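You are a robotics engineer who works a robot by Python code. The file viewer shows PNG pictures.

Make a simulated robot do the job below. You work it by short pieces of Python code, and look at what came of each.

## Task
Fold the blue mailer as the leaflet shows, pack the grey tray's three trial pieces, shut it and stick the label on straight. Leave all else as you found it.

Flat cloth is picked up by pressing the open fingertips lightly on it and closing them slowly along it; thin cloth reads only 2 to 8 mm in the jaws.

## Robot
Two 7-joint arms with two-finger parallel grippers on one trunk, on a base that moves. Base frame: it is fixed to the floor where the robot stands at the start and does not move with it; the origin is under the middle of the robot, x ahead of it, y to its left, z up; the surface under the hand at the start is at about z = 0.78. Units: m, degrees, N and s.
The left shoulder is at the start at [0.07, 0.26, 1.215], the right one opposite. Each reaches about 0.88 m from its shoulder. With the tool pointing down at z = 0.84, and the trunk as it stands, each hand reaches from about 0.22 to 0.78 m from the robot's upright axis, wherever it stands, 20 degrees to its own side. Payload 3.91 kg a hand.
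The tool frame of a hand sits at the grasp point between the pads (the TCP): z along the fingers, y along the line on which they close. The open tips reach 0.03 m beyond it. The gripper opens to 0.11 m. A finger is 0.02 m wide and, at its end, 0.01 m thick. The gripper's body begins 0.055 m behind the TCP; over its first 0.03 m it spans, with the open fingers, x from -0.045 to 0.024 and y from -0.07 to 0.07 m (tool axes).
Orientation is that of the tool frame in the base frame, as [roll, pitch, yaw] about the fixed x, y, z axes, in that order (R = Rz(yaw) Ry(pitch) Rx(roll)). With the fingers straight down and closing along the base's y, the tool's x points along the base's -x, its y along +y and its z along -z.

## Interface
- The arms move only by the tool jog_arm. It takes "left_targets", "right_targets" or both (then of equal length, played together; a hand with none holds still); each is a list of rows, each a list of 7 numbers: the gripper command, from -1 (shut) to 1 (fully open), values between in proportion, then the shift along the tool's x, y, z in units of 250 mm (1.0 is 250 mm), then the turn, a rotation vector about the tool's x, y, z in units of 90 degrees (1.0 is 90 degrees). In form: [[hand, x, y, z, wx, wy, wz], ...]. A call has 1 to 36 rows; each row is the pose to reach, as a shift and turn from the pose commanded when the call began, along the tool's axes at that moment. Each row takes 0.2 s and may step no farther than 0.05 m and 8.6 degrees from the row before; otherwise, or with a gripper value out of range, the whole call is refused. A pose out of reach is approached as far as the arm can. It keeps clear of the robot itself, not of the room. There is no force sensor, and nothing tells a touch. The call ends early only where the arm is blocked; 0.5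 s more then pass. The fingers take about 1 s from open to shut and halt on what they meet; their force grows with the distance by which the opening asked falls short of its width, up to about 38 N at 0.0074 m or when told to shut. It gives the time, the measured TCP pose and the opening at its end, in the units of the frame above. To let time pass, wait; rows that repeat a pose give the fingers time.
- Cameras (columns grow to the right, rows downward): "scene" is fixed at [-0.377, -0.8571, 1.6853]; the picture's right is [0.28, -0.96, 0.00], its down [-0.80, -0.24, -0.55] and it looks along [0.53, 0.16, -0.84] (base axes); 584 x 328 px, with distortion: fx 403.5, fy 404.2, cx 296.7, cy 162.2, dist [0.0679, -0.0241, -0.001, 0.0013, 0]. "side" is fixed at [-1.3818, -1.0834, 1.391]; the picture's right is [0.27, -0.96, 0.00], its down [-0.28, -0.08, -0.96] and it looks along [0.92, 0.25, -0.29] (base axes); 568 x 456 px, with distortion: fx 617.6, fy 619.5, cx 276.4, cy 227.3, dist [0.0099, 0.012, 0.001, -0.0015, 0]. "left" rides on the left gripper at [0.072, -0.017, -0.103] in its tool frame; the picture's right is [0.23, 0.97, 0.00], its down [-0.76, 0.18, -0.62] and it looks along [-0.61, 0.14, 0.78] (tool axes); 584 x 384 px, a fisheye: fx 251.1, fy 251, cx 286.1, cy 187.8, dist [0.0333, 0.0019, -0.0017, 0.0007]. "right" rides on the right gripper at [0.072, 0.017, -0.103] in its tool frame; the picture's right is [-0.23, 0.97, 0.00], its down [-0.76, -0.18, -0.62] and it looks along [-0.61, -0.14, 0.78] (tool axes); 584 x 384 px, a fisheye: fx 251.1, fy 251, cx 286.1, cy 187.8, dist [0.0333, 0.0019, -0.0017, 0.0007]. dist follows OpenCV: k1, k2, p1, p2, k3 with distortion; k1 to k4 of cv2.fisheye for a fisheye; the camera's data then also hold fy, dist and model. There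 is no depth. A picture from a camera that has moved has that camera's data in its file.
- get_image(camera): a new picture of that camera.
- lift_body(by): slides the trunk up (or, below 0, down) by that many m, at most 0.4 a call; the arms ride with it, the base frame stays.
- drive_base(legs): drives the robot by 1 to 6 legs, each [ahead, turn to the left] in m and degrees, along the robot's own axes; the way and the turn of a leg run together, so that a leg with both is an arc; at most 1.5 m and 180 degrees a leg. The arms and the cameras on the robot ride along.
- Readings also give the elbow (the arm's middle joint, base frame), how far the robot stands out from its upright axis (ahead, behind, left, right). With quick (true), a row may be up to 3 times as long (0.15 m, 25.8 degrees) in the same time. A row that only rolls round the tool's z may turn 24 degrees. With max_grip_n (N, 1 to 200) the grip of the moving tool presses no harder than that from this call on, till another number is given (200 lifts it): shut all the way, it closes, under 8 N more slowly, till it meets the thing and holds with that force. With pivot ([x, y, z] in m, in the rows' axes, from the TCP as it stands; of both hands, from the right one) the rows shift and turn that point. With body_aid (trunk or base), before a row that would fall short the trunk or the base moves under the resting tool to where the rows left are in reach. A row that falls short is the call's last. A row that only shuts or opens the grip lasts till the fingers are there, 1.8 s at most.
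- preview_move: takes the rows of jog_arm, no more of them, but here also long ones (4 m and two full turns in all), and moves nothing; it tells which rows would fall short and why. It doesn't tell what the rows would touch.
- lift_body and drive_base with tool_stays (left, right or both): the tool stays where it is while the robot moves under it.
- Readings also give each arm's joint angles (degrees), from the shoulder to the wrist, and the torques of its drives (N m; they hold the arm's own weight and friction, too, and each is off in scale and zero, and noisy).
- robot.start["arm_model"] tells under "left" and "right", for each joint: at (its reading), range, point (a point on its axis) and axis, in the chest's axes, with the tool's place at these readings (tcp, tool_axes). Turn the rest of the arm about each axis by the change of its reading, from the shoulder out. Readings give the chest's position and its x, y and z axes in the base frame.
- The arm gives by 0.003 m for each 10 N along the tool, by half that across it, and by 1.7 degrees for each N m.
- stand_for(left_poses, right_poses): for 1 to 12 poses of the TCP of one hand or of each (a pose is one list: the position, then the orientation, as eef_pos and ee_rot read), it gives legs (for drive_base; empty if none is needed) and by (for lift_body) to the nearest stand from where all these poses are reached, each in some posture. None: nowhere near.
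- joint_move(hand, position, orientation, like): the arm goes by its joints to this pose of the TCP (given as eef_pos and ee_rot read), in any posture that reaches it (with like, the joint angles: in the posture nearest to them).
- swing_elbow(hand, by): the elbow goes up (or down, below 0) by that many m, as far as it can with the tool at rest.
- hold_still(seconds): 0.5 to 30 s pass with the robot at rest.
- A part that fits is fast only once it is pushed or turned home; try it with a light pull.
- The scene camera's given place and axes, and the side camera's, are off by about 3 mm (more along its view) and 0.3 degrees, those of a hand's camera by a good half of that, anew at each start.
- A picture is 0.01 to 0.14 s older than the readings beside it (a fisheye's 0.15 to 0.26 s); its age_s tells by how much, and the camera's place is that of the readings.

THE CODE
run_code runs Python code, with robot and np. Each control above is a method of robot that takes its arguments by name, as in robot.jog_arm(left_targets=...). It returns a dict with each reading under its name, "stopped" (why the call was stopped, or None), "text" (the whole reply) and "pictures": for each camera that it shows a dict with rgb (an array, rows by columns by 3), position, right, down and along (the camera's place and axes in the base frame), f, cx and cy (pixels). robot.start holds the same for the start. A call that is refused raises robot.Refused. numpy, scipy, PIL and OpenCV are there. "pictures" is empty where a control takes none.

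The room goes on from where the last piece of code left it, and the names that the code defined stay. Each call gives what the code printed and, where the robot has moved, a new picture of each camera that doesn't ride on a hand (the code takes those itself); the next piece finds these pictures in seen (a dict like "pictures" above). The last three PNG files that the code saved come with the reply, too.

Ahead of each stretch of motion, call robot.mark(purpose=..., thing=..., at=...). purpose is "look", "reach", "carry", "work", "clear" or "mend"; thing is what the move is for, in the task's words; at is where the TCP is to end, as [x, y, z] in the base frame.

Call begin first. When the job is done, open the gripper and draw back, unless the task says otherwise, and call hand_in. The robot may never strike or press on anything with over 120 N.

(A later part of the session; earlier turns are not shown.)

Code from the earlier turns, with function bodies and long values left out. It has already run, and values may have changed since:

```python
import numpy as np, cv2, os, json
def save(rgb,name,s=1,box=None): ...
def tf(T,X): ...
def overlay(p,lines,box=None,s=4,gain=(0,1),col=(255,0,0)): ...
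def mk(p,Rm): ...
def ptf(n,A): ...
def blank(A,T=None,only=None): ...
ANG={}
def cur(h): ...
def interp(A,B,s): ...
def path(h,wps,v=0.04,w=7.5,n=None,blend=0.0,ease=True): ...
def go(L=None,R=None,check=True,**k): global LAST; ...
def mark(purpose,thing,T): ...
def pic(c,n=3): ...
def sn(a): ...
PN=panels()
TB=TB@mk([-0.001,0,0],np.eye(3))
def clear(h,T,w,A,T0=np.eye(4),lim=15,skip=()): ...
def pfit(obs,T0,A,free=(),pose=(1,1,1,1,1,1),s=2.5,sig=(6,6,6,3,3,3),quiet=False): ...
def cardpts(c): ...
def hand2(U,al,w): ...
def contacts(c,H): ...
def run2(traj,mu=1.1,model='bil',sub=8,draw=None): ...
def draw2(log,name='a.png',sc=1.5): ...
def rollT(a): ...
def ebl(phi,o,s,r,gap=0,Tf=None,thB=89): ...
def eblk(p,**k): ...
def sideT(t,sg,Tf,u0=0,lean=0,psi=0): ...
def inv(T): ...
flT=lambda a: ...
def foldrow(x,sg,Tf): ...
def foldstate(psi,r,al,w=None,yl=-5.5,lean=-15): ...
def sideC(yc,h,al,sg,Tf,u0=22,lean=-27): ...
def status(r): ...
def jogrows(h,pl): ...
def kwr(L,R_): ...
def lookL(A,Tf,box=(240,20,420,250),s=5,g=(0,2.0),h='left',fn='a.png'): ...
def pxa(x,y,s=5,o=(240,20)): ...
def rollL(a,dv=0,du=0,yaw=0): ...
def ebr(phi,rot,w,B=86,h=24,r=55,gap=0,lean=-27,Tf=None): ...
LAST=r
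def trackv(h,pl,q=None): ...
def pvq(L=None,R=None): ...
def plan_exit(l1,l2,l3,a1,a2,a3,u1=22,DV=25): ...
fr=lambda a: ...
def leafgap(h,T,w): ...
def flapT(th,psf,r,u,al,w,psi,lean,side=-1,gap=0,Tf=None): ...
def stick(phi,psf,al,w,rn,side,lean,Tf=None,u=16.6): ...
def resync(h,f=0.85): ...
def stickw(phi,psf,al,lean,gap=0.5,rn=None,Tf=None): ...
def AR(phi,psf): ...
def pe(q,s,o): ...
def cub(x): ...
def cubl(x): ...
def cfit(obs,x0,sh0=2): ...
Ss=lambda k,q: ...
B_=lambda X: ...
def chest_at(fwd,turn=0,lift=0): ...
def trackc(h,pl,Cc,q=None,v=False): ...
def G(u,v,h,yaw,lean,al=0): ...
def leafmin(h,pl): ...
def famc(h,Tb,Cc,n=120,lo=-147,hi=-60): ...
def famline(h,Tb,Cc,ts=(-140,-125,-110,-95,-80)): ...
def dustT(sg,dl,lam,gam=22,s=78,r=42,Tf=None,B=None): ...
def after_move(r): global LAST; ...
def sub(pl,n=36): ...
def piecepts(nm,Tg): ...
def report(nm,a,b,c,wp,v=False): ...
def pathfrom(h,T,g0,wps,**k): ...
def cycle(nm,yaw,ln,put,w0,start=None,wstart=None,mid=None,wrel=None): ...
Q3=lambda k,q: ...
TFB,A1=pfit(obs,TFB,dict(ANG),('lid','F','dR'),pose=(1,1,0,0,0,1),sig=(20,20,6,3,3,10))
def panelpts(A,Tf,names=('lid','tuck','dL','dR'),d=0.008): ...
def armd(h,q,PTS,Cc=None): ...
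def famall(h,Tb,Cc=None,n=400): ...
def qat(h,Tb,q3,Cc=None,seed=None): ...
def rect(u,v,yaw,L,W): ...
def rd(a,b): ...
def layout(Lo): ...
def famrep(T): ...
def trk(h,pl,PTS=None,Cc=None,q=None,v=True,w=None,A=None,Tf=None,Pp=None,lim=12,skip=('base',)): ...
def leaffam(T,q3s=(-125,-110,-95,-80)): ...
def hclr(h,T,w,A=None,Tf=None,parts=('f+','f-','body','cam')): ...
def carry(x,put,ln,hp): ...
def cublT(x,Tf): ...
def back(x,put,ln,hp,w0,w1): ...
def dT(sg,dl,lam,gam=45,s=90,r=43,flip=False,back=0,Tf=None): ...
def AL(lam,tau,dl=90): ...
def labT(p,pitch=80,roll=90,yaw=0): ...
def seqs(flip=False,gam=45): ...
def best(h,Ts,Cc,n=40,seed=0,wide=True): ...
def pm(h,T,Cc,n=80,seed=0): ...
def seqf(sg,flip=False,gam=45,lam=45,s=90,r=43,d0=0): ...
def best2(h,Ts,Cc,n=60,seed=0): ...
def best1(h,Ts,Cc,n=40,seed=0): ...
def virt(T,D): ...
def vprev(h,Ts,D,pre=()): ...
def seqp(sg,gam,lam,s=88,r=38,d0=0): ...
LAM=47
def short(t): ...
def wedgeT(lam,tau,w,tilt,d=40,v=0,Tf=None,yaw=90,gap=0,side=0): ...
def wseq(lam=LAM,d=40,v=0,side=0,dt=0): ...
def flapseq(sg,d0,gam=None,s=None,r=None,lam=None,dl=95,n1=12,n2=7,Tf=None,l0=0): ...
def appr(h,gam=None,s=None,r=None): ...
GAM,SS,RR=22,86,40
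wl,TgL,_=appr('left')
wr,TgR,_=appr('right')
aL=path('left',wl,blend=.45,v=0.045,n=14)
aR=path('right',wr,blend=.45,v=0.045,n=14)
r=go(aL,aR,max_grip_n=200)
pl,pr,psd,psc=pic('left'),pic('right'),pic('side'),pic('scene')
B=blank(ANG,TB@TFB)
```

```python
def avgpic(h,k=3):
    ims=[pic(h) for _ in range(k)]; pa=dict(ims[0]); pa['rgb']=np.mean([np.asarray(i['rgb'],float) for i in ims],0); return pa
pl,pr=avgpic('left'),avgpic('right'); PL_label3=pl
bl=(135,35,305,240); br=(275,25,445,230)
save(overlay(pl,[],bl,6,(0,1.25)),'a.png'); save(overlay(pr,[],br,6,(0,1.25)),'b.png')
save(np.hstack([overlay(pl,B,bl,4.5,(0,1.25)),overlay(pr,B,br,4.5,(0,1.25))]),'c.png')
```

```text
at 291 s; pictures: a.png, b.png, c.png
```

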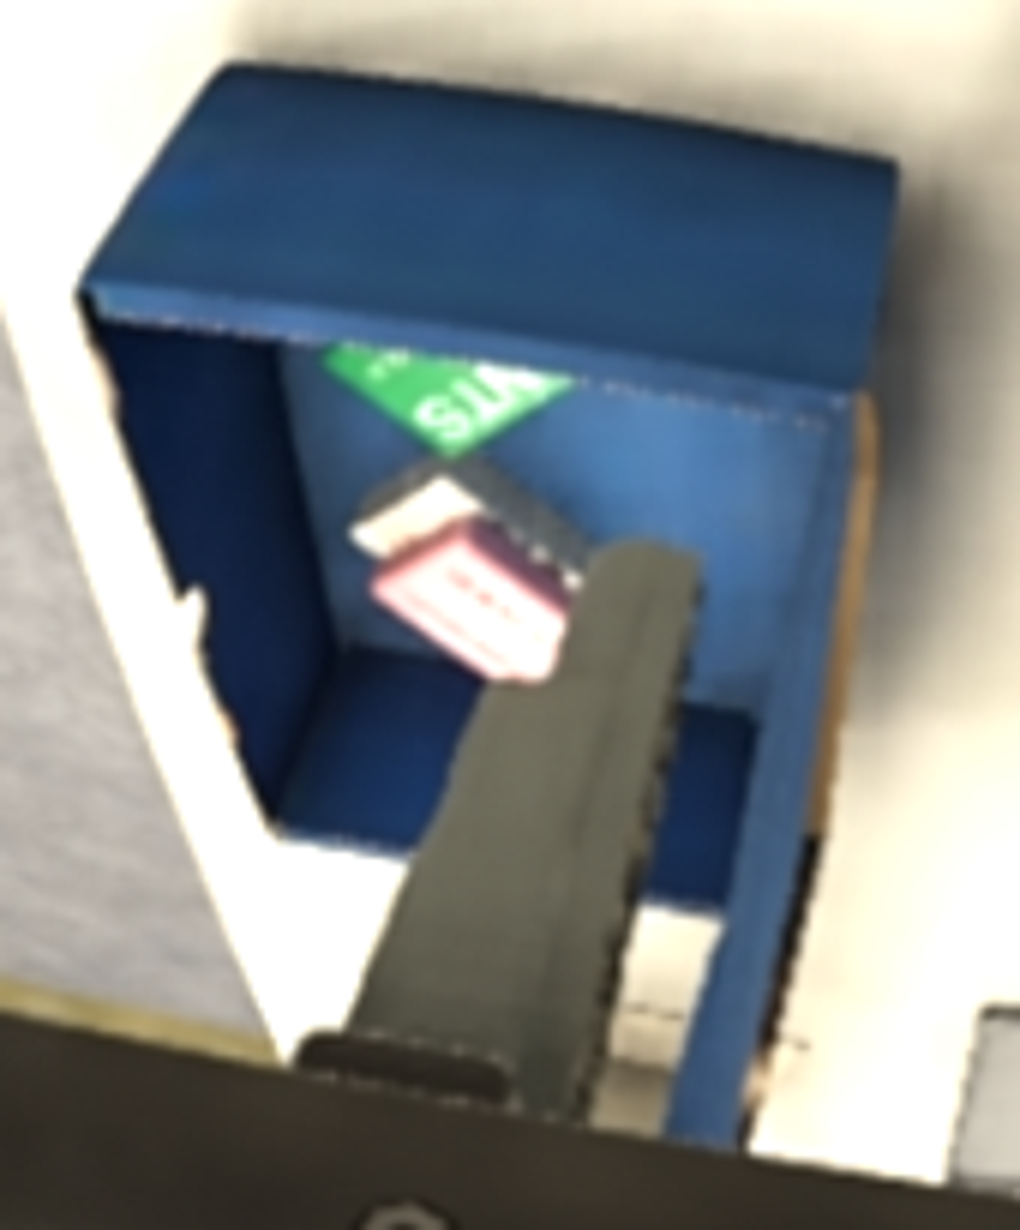

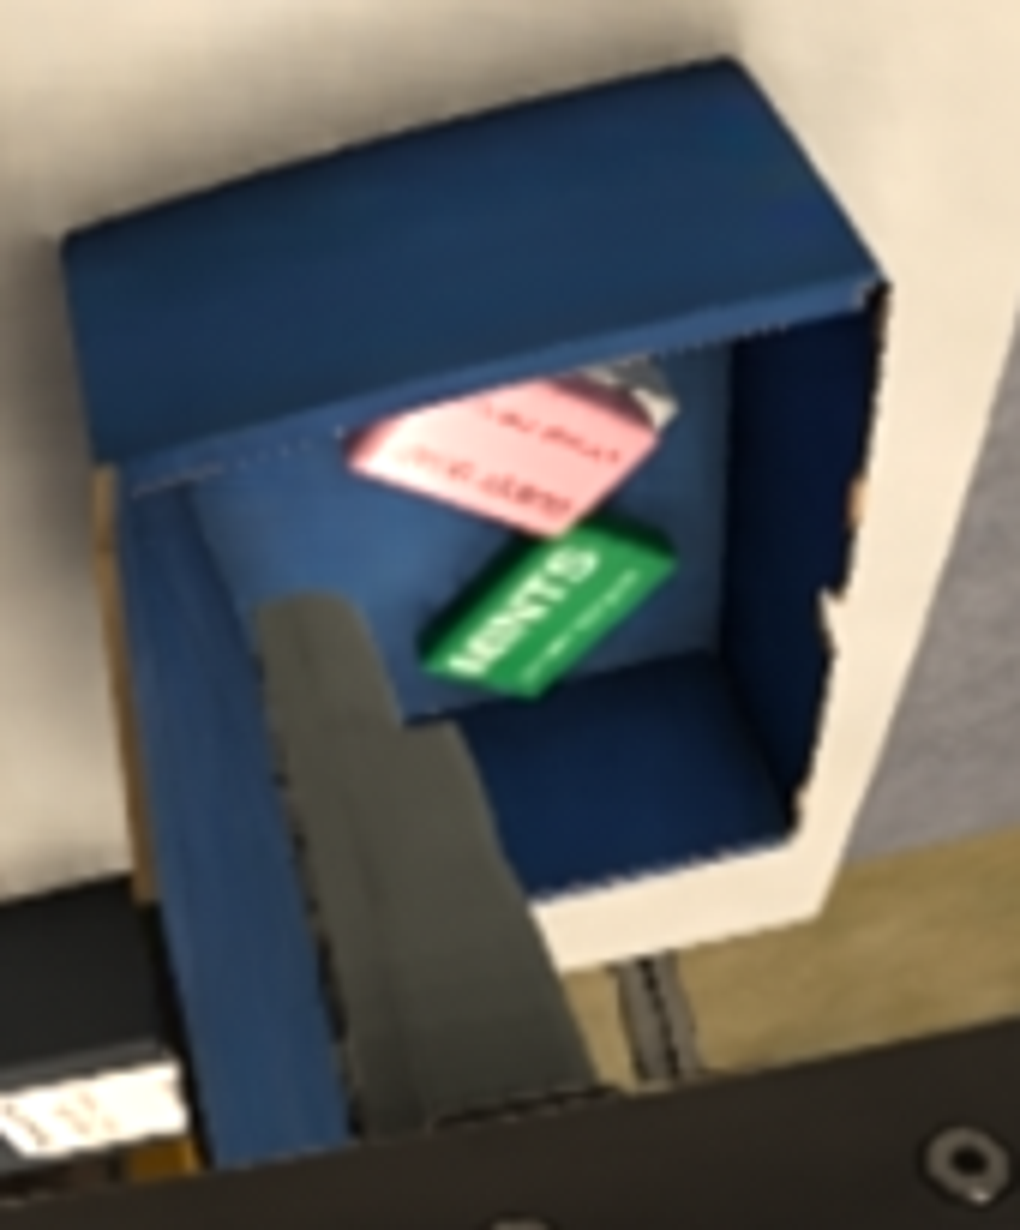

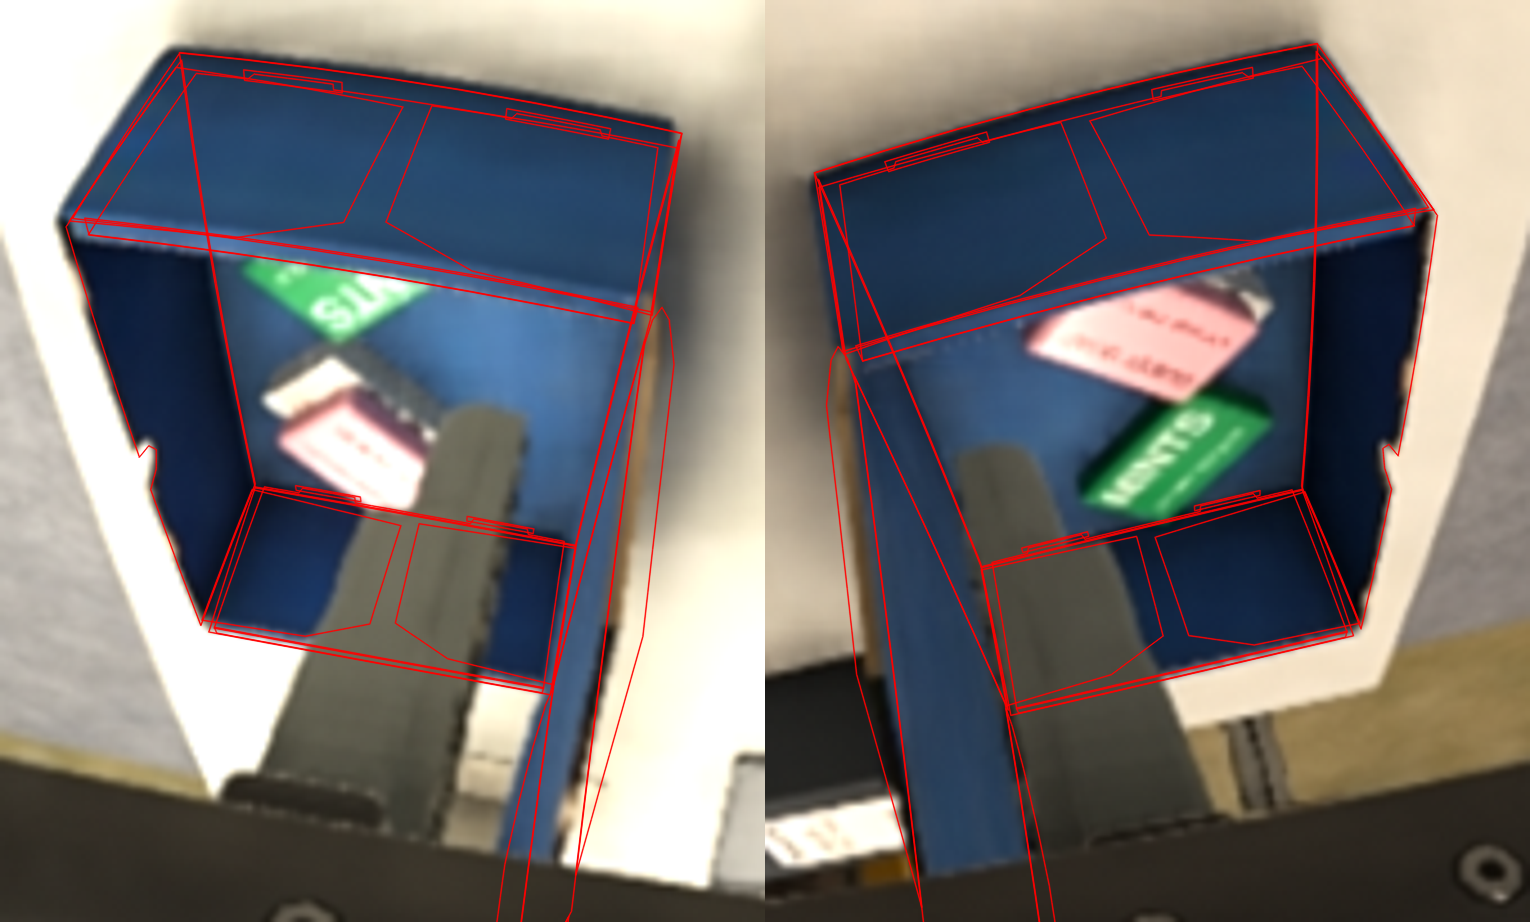

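```python
oL=bl[:2]; oR=br[:2]
obs=[(pl,'oL',(-76.5,120,0.3),(222,62),6,oL),(pl,'oL',(76.5,120,0.3),(897,160),6,oL),(pl,'oL',(-76.5,196,0.3),(80,285),6,oL),(pl,'oL',(76.5,196,0.3),(866,388),6,oL),
(pl,'dL',(216,175.3,1.4),(818,835),6,oL),(pl,'F',(-141.5,0,1.4),(203,592),6,oL),(pl,'F',(-152,-117,1.4),(272,828),6,oL),(pl,'dL',(157,123,1.4),(866,398),6,oL),
(pr,'oR',(76.5,-120,0.3),(62,238),6,oR),(pr,'oR',(-76.5,-120,0.3),(735,56),6,oR),(pr,'oR',(-76.5,-196,0.3),(885,275),6,oR),(pr,'oR',(76.5,-196,0.3),(92,465),6,oR),
(pr,'dR',(216,-175.3,1.4),(145,900),6,oR),(pr,'F',(-152,117,1.4),(797,832),6,oR),(pr,'F',(-141.5,0,1.4),(822,598),6,oR),(pr,'dR',(157,-123,1.4),(104,470),6,oR)]
T1,A1=pfit(obs,TFB,ANG,free=('dL','dR','F','B','oL','oR'),pose=(1,1,1,0,0,1))
T2,A2=pfit(obs[:8],TFB,ANG,free=('dL',),pose=(1,1,1,0,0,1))
T3,A3=pfit(obs[8:],TFB,ANG,free=('dR',),pose=(1,1,1,0,0,1))
def both(A,Tf): return blank(A,TB@Tf)+blank(A,TB@Tf@mk([0,0,0],np.eye(3)))[:0]
def outer(A,Tf,names=None,z=0.0003):
    return [(tf(TB@Tf@ptf(n,A),np.c_[PN[n][1][:,:2],np.full(len(PN[n][1]),z)]),(255,255,0)) for n in PN if (names is None or n in names)]
Bn=blank(A1,TB@T1,only=('lid','dL','dR','tuck','F','B'))+outer(A1,T1,('oL','oR','sL','sR','iL','iR','dL','dR'))
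save(np.hstack([overlay(pl,Bn,bl,4.5,(0,1.25)),overlay(pr,Bn,br,4.5,(0,1.25))]),'c.png')
save(np.hstack([overlay(psd,[],(140,130,290,280),4.5),overlay(psd,Bn,(140,130,290,280),4.5)]),'b.png')
```

```text
shift [-1.4  2.  -0.3] rot [-0.  0.  1.] sd [0.7 1.1 1.  0.  0.  0.3] {'dL': (101.9, 4.0), 'dR': (100.1, 4.5), 'F': (89.1, 1.1), 'B': (62.7, 0.5), 'oL': (89.4, 1.8), 'oR': (88.5, 1.8)}
res px [ 0.9  1.1  1.   2.1  0.4  0.8  0.8 21.8  0.8  0.8  1.4  1.6  2.1  0.9
  0.4 22.2]
shift [-0.1  1.8  0.3] rot [0.  0.  1.1] sd [1.2 2.1 2.1 0.  0.  0.5] {'dL': (7.7, 1.4)}
res px [ 1.   1.1  0.8  1.4 62.8  1.   1.1  2.9]
shift [0.8 0.8 1. ] rot [-0.   0.   0.3] sd [1.  1.9 1.9 0.  0.  0.5] {'dR': (16.3, 1.3)}
res px [ 1.3  0.6  0.8  1.  59.4  1.4  0.8  2.9]
at 291 s; pictures: c.png, b.png
```

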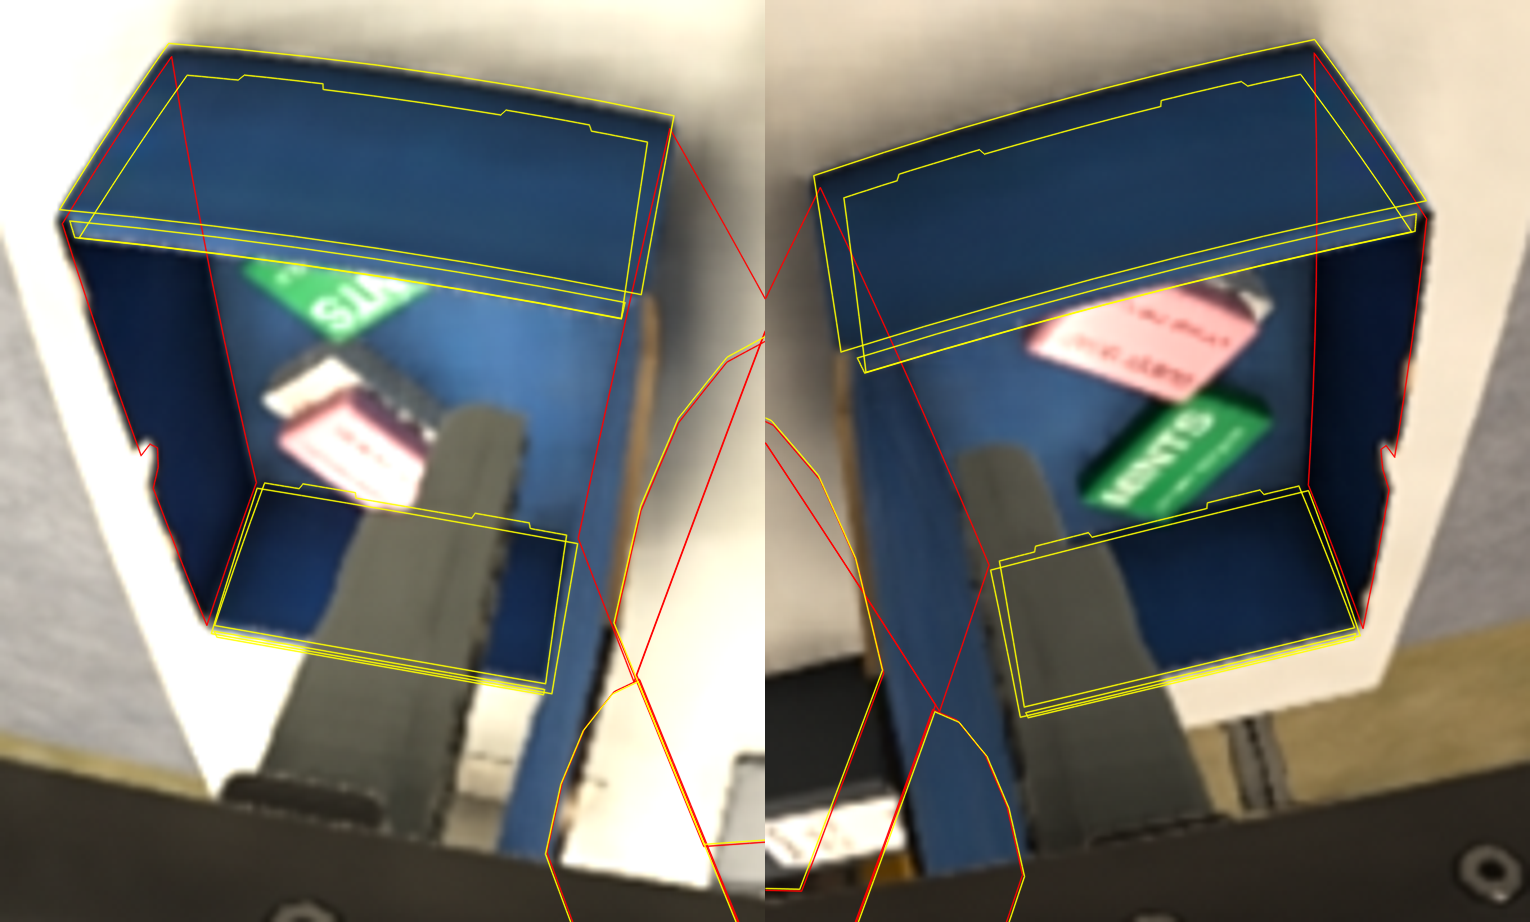

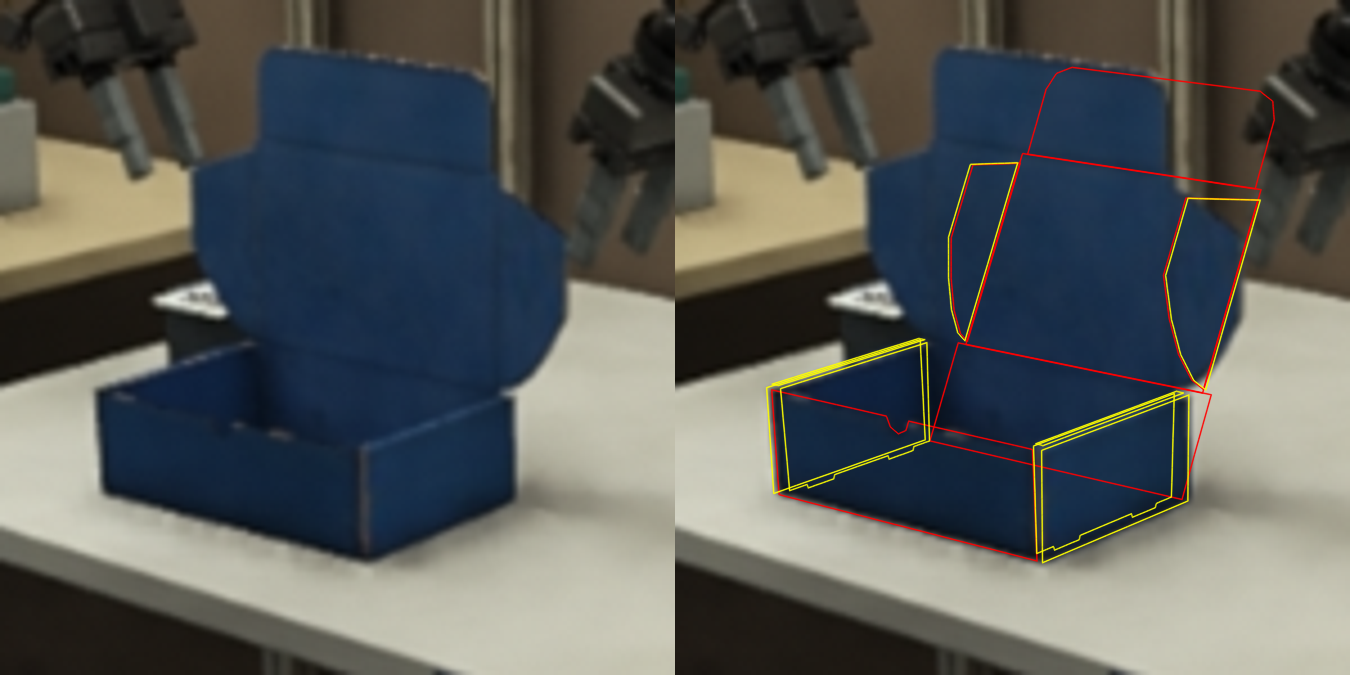

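```python
obs[4]=(pl,'dL',(271,175.3,1.4),(818,835),6,oL); obs[12]=(pr,'dR',(271,-175.3,1.4),(145,900),6,oR)
obs[7]=(pl,'dL',(216,175.3,1.4),(860,515),6,oL); obs[15]=(pr,'dR',(216,-175.3,1.4),(110,560),6,oR)
ob=[o for i,o in enumerate(obs) if i not in (7,15)]
T1,A1=pfit(ob,TFB,ANG,free=('dL','dR','F','oL','oR'),pose=(1,1,1,0,0,1))
T2,A2=pfit(obs[:7],TFB,ANG,free=('dL',),pose=(1,1,1,0,0,1))
T3,A3=pfit(obs[8:15],TFB,ANG,free=('dR',),pose=(1,1,1,0,0,1))
Bn=blank(A1,TB@T1,only=('lid','dL','dR','tuck','F','B'))+outer(A1,T1,('oL','oR','sL','sR','iL','iR','dL','dR','lid'))
save(np.hstack([overlay(pl,Bn,bl,4.5,(0,1.25)),overlay(pr,Bn,br,4.5,(0,1.25))]),'c.png')
save(np.hstack([overlay(psd,[],(140,130,290,280),4.5),overlay(psd,Bn,(140,130,290,280),4.5)]),'b.png')
```

```text
shift [-0.9  1.4  0.1] rot [0.  0.  0.7] sd [0.7 0.9 0.6 0.  0.  0.3] {'dL': (2.4, 1.2), 'dR': (11.0, 1.1), 'F': (88.8, 1.1), 'oL': (88.4, 1.6), 'oR': (88.7, 1.6)}
res px [1.  0.8 1.4 1.3 0.5 1.1 1.  1.1 0.8 1.2 1.4 0.9 1.  0.5]
shift [-0.4  1.6  0.4] rot [0.  0.  1.1] sd [1.3 1.9 1.6 0.  0.  0.5] {'dL': (1.9, 1.3)}
res px [0.7 0.8 0.5 1.7 0.6 1.1 1.2]
shift [ 0.4  1.6 -0.2] rot [-0.   0.   0.2] sd [1.1 1.9 1.5 0.  0.  0.5] {'dR': (10.8, 1.2)}
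res px [1.4 0.6 0.9 1.2 0.2 1.1 0.5]
at 291 s; pictures: c.png, b.png
```

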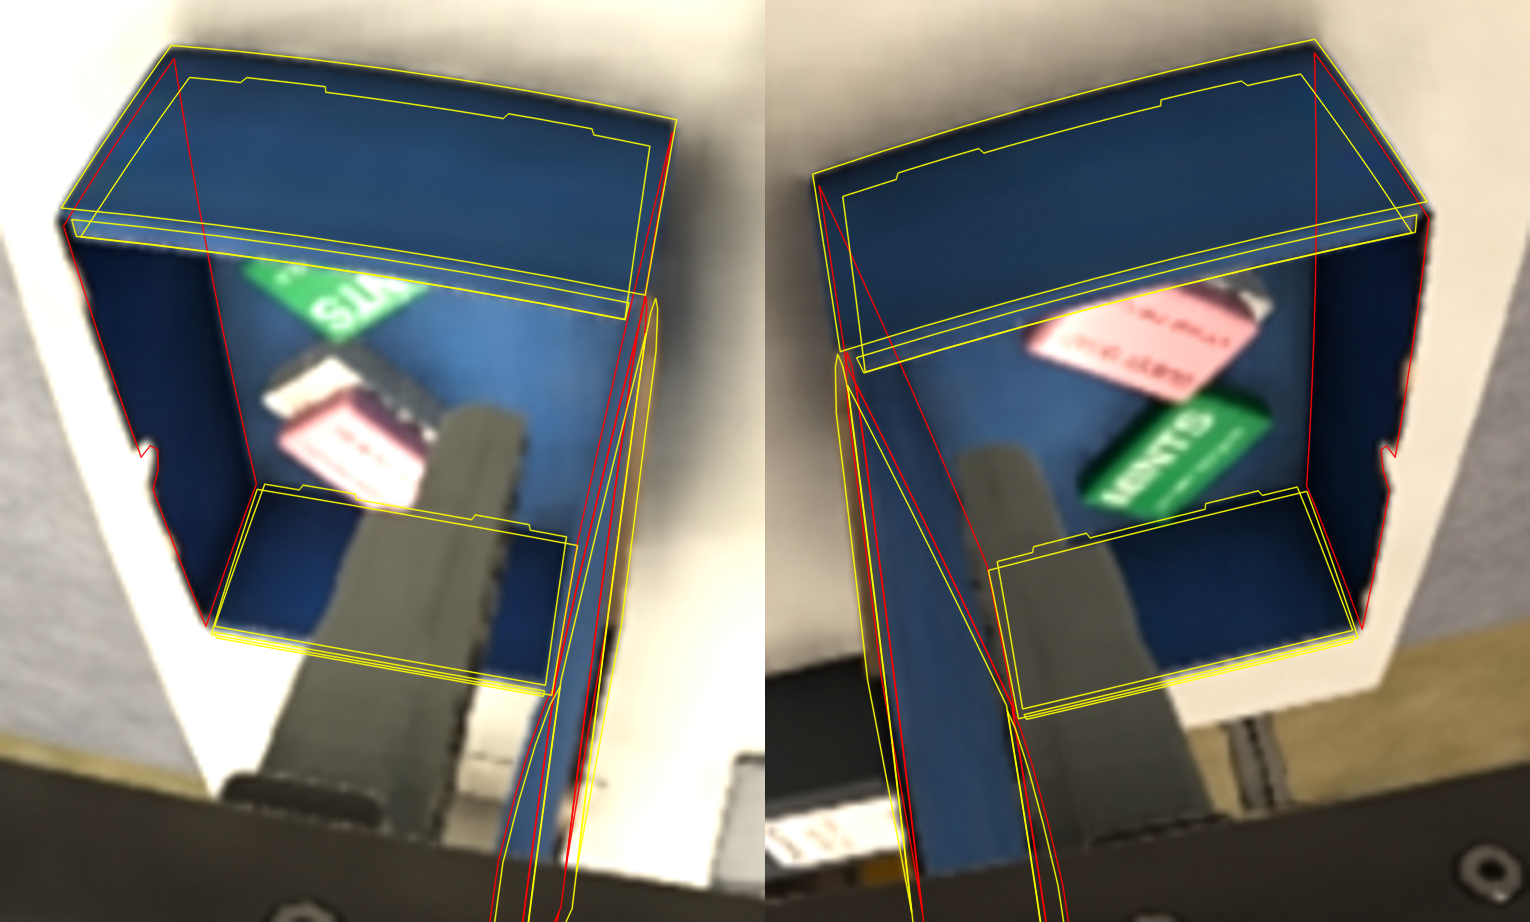

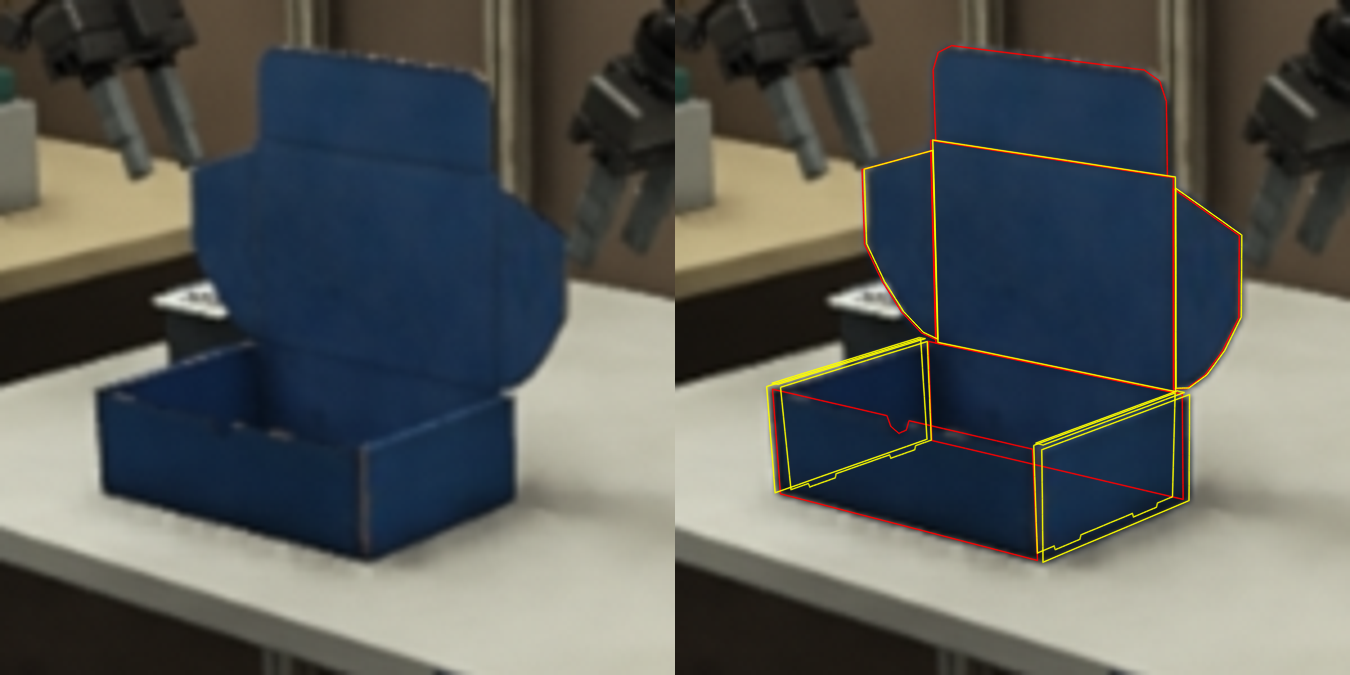

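```python
TFB=T1.copy(); TFB[2,3]=0; ANG.update(dL=2.5,dR=11,F=88.5); L0=-1.0
print((TFB[:3,3]*1e3).round(1),np.degrees(np.arctan2(TFB[1,0],TFB[0,0])).round(1))
resync('left'); resync('right')
TgL=dT(1,2.5,L0,GAM,SS,RR)[0]; TgR=dT(-1,11,L0,GAM,SS,RR)[0]
aL=path('left',[(TgL,0.016)],v=0.025,n=4); aR=path('right',[(TgR,0.016)],v=0.025,n=4)
fl=lambda T,sg,d0:[(T,0.)]+flapseq(sg,d0,l0=L0)
print(short(pvq(aL+fl(TgL,1,2.5),aR+fl(TgR,-1,11))))
print([clear('left',T,w,ANG,TFB,lim=8) for T,w in aL],[clear('right',T,w,ANG,TFB,lim=8) for T,w in aR])
r=go(aL,aR)
pl,pr=pic('left'),pic('right'); Bn=blank(ANG,TB@TFB,only=('lid','dL','dR','tuck','F','B'))
save(np.hstack([overlay(pl,Bn,(190,60,360,250),4.5,(0,1.25)),overlay(pr,Bn,(210,60,380,250),4.5,(0,1.25))]),'c.png')
```

```text
[ 8.9 22.   0. ] 3.6
ok
['', '', '', 'f+/dL:6.4 f-/dL:7'] ['', '', '', 'f+/dR:7 f-/dR:6.4']
preview: every row is in reach
t 292.2 stopped None chest z 1.3904
  left cmd [ 76.3 187.3 191. ] err [ 1.4  0.2 -0.4] rot [-0.1  0.  -0.1] w 0.0166 q [  76.    2. -110.   18.  -59.   34.   32.]
  right cmd [  88.8 -133.2  191.2] err [ 0.1 -0.8  0.2] rot [0.  0.1 0.2] w 0.0155 q [  78.    4. -121.   22.  -49.   41.   43.]
at 292 s; pictures: scene, side, c.png
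```

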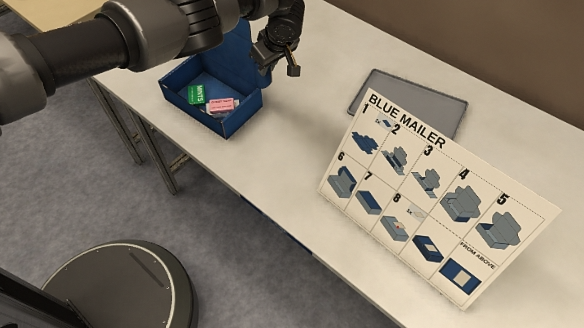

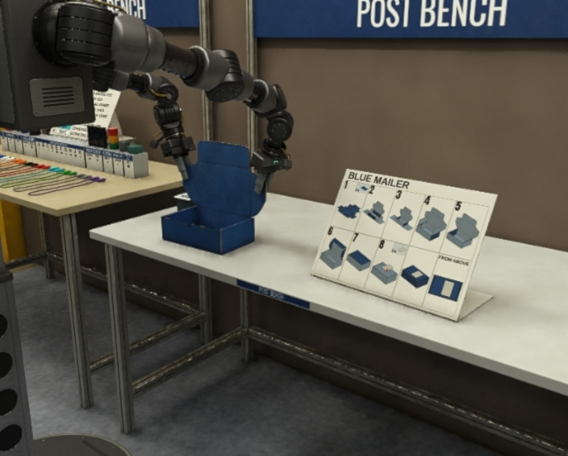

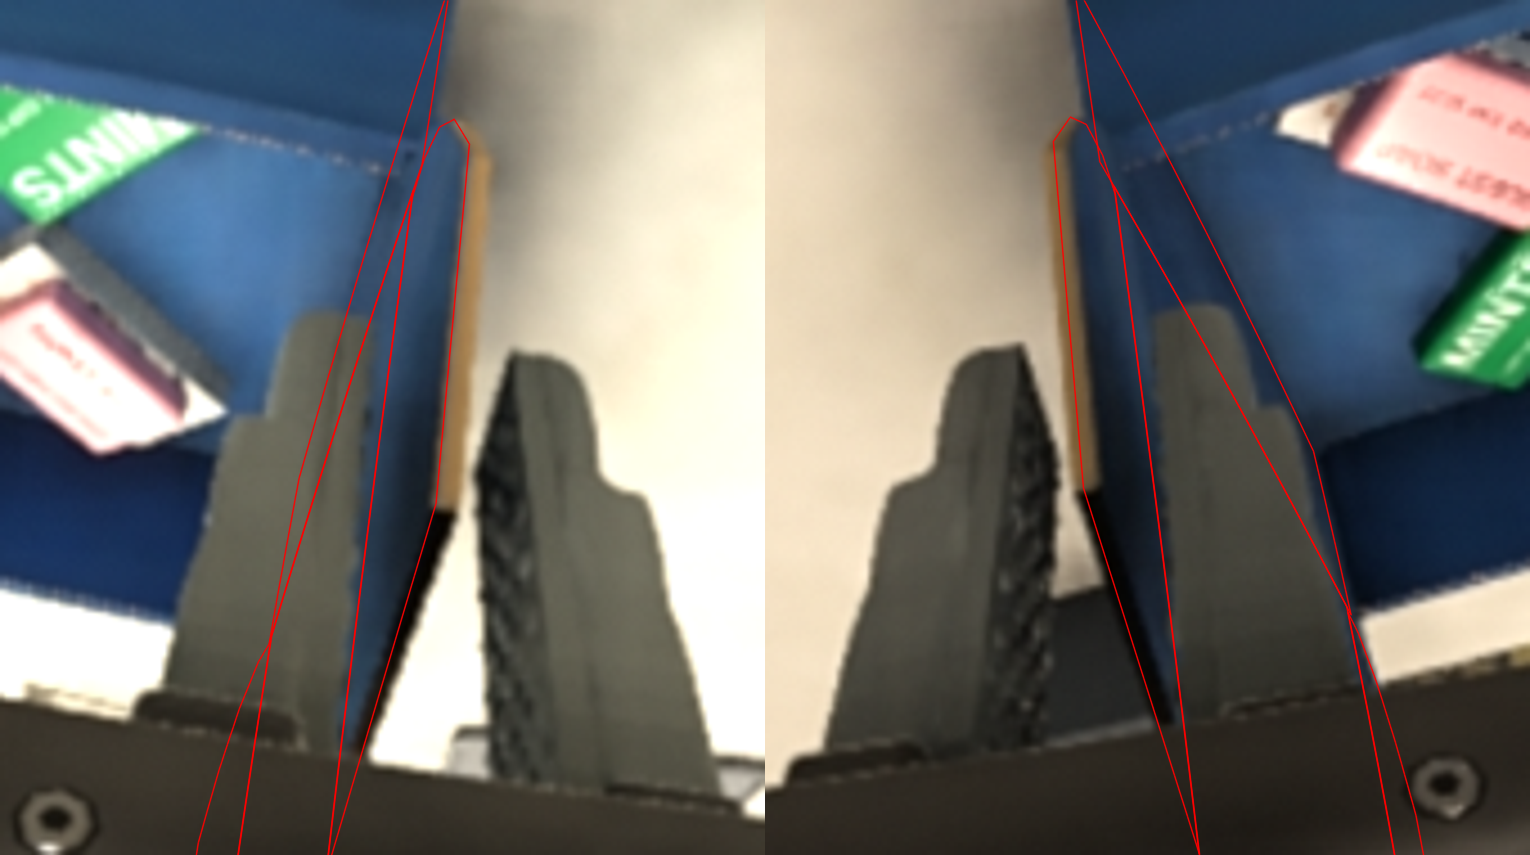

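```python
r=go([(TgL,0.)],[(TgR,0.)])
wl_,wr_=r['left_width'],r['right_width']
if 0.0005<wl_<0.005 and 0.0005<wr_<0.005:
    def ease(a,b,n): 
        sp=np.ones(n); sp[0]=sp[-1]=0.5; return a+(b-a)*np.cumsum(sp)/sp.sum()
    fL=[(dT(1,d,L0,GAM,SS,RR)[0],0.) for d in ease(2.5,95,14)]; fR=[(dT(-1,d,L0,GAM,SS,RR)[0],0.) for d in ease(11,95,14)]
    mark('work','lid dust flaps',fR[-1][0])
    r=go(fL,fR)
    ANG.update(dL=95,dR=95)
pl,pr,psd,psc=avgpic('left',2),avgpic('right',2),pic('side'),pic('scene')
Bn=outer(ANG,TFB,('oL','oR','sL','sR','dL','dR','lid','F','B','tuck'))
save(overlay(pl,Bn,(120,0,460,260),4,(0,1.5)),'a.png'); save(overlay(pr,Bn,(120,0,460,260),4,(0,1.5)),'b.png')
save(np.hstack([overlay(psd,[],(140,110,310,280),4.2,(0,1.4)),overlay(psd,Bn,(140,110,310,280),4.2,(0,1.4))]),'c.png')
```

```text
preview: every row is in reach
t 293.5 stopped None chest z 1.3904
  left cmd [ 76.3 187.3 191. ] err [ 0.8 -0.   0.2] rot [-0.3  0.1 -0.1] w 0.0024 q [  76.    2. -109.   18.  -59.   34.   31.]
  right cmd [  88.8 -133.2  191.2] err [ 0.4 -0.4  0.2] rot [0.2 0.  0.1] w 0.0023 q [  78.    4. -121.   23.  -50.   41.   43.]
preview: every row is in reach
t 296.7 stopped None chest z 1.3904
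  left cmd [ 30.3 129.3 191.9] err [0.1 0.9 0.4] rot [-0.2  0.1 -0.4] w 0.0024 q [ 60.   8. -64.  62. -75. -52. 134.]
  right cmd [ 43.5 -81.7 191.9] err [-0.2  0.5  0.6] rot [-0.   0.   0.3] w 0.0023 q [ 67.  12. -79.  64. -68. -38. 132.]
at 297 s; pictures: scene, side, a.png, b.png, c.png
```

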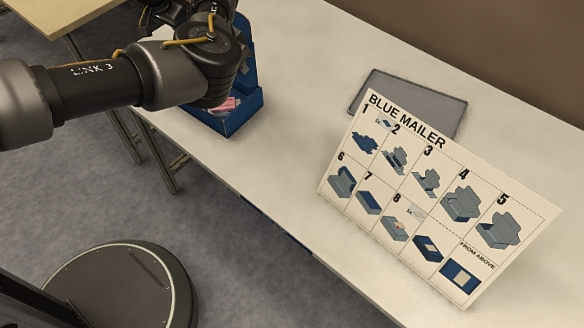

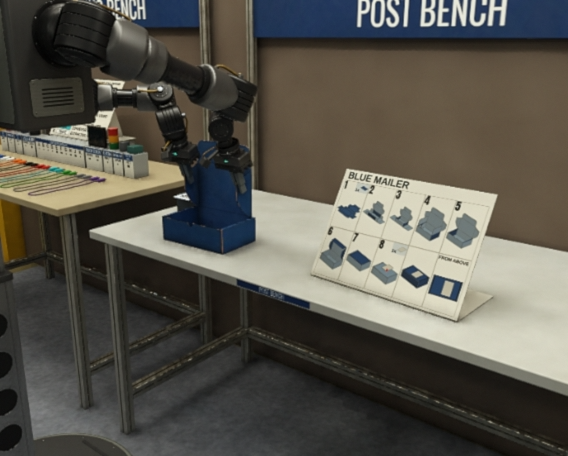

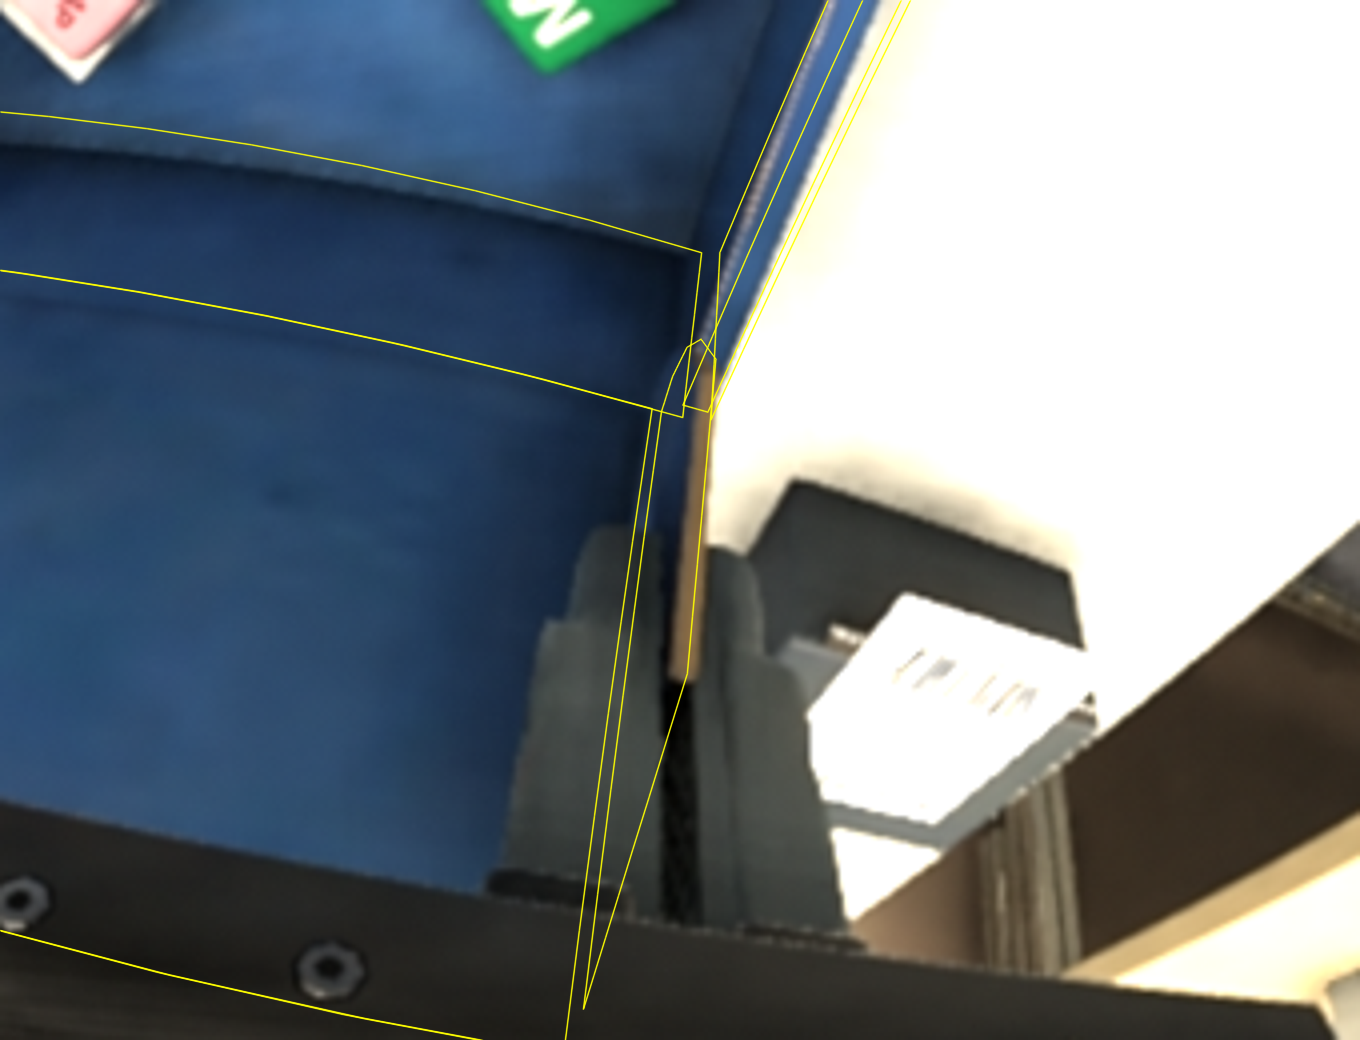

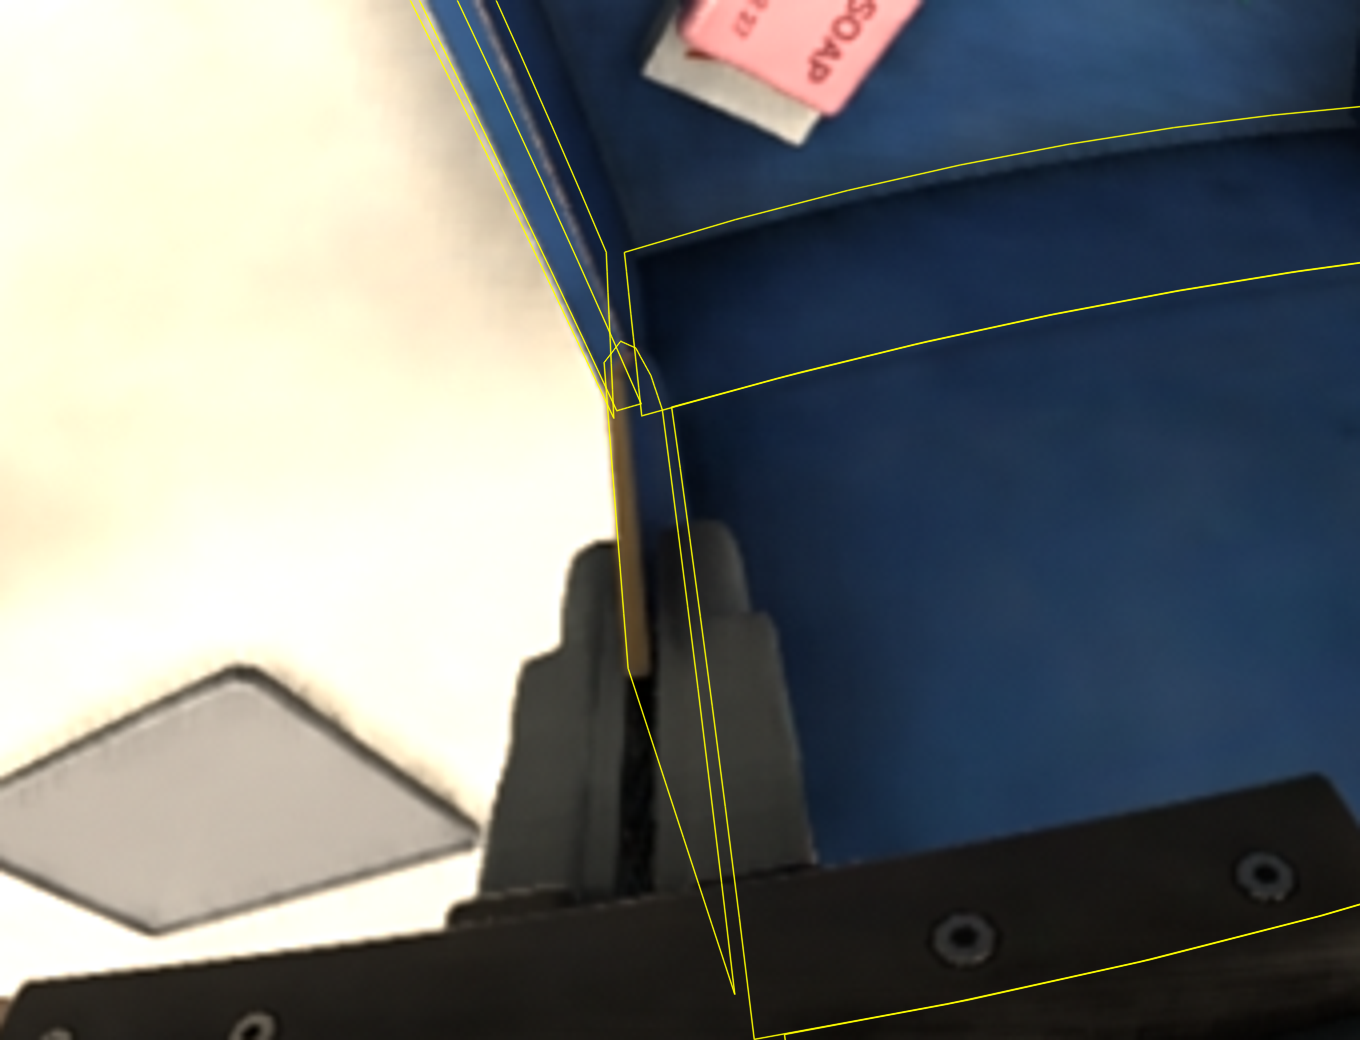

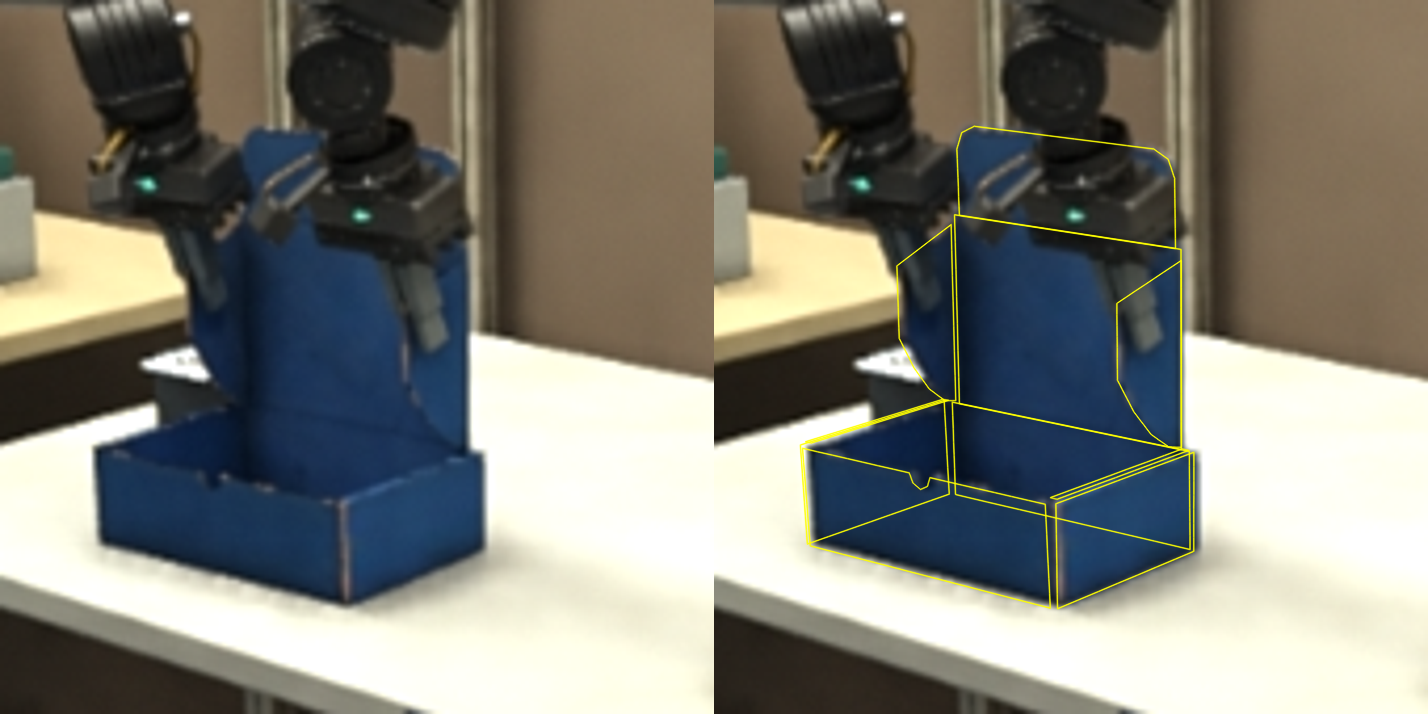

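```python
Bn=blank(ANG,TB@TFB,only=('base','lid','B'))+outer(ANG,TFB,('sL','sR'))
save(overlay(pl,[],(0,0,400,230),3.6,(0,1.8)),'a.png'); save(overlay(pr,[],(184,0,584,230),3.6,(0,1.8)),'b.png')
save(np.vstack([overlay(pl,Bn,(0,0,400,200),2.8,(0,1.8)),overlay(pr,Bn,(184,0,584,200),2.8,(0,1.8))]),'c.png')
print(LAST['left_joint torques'],LAST['right_joint torques'])
```

```text
[24.44, 1.09, 5.5, 3.04, 0.37, -0.55, 0.12] [25.37, 1.76, 8.84, 1.17, 0.81, -0.73, 0.02]
at 297 s; pictures: a.png, b.png, c.png
```

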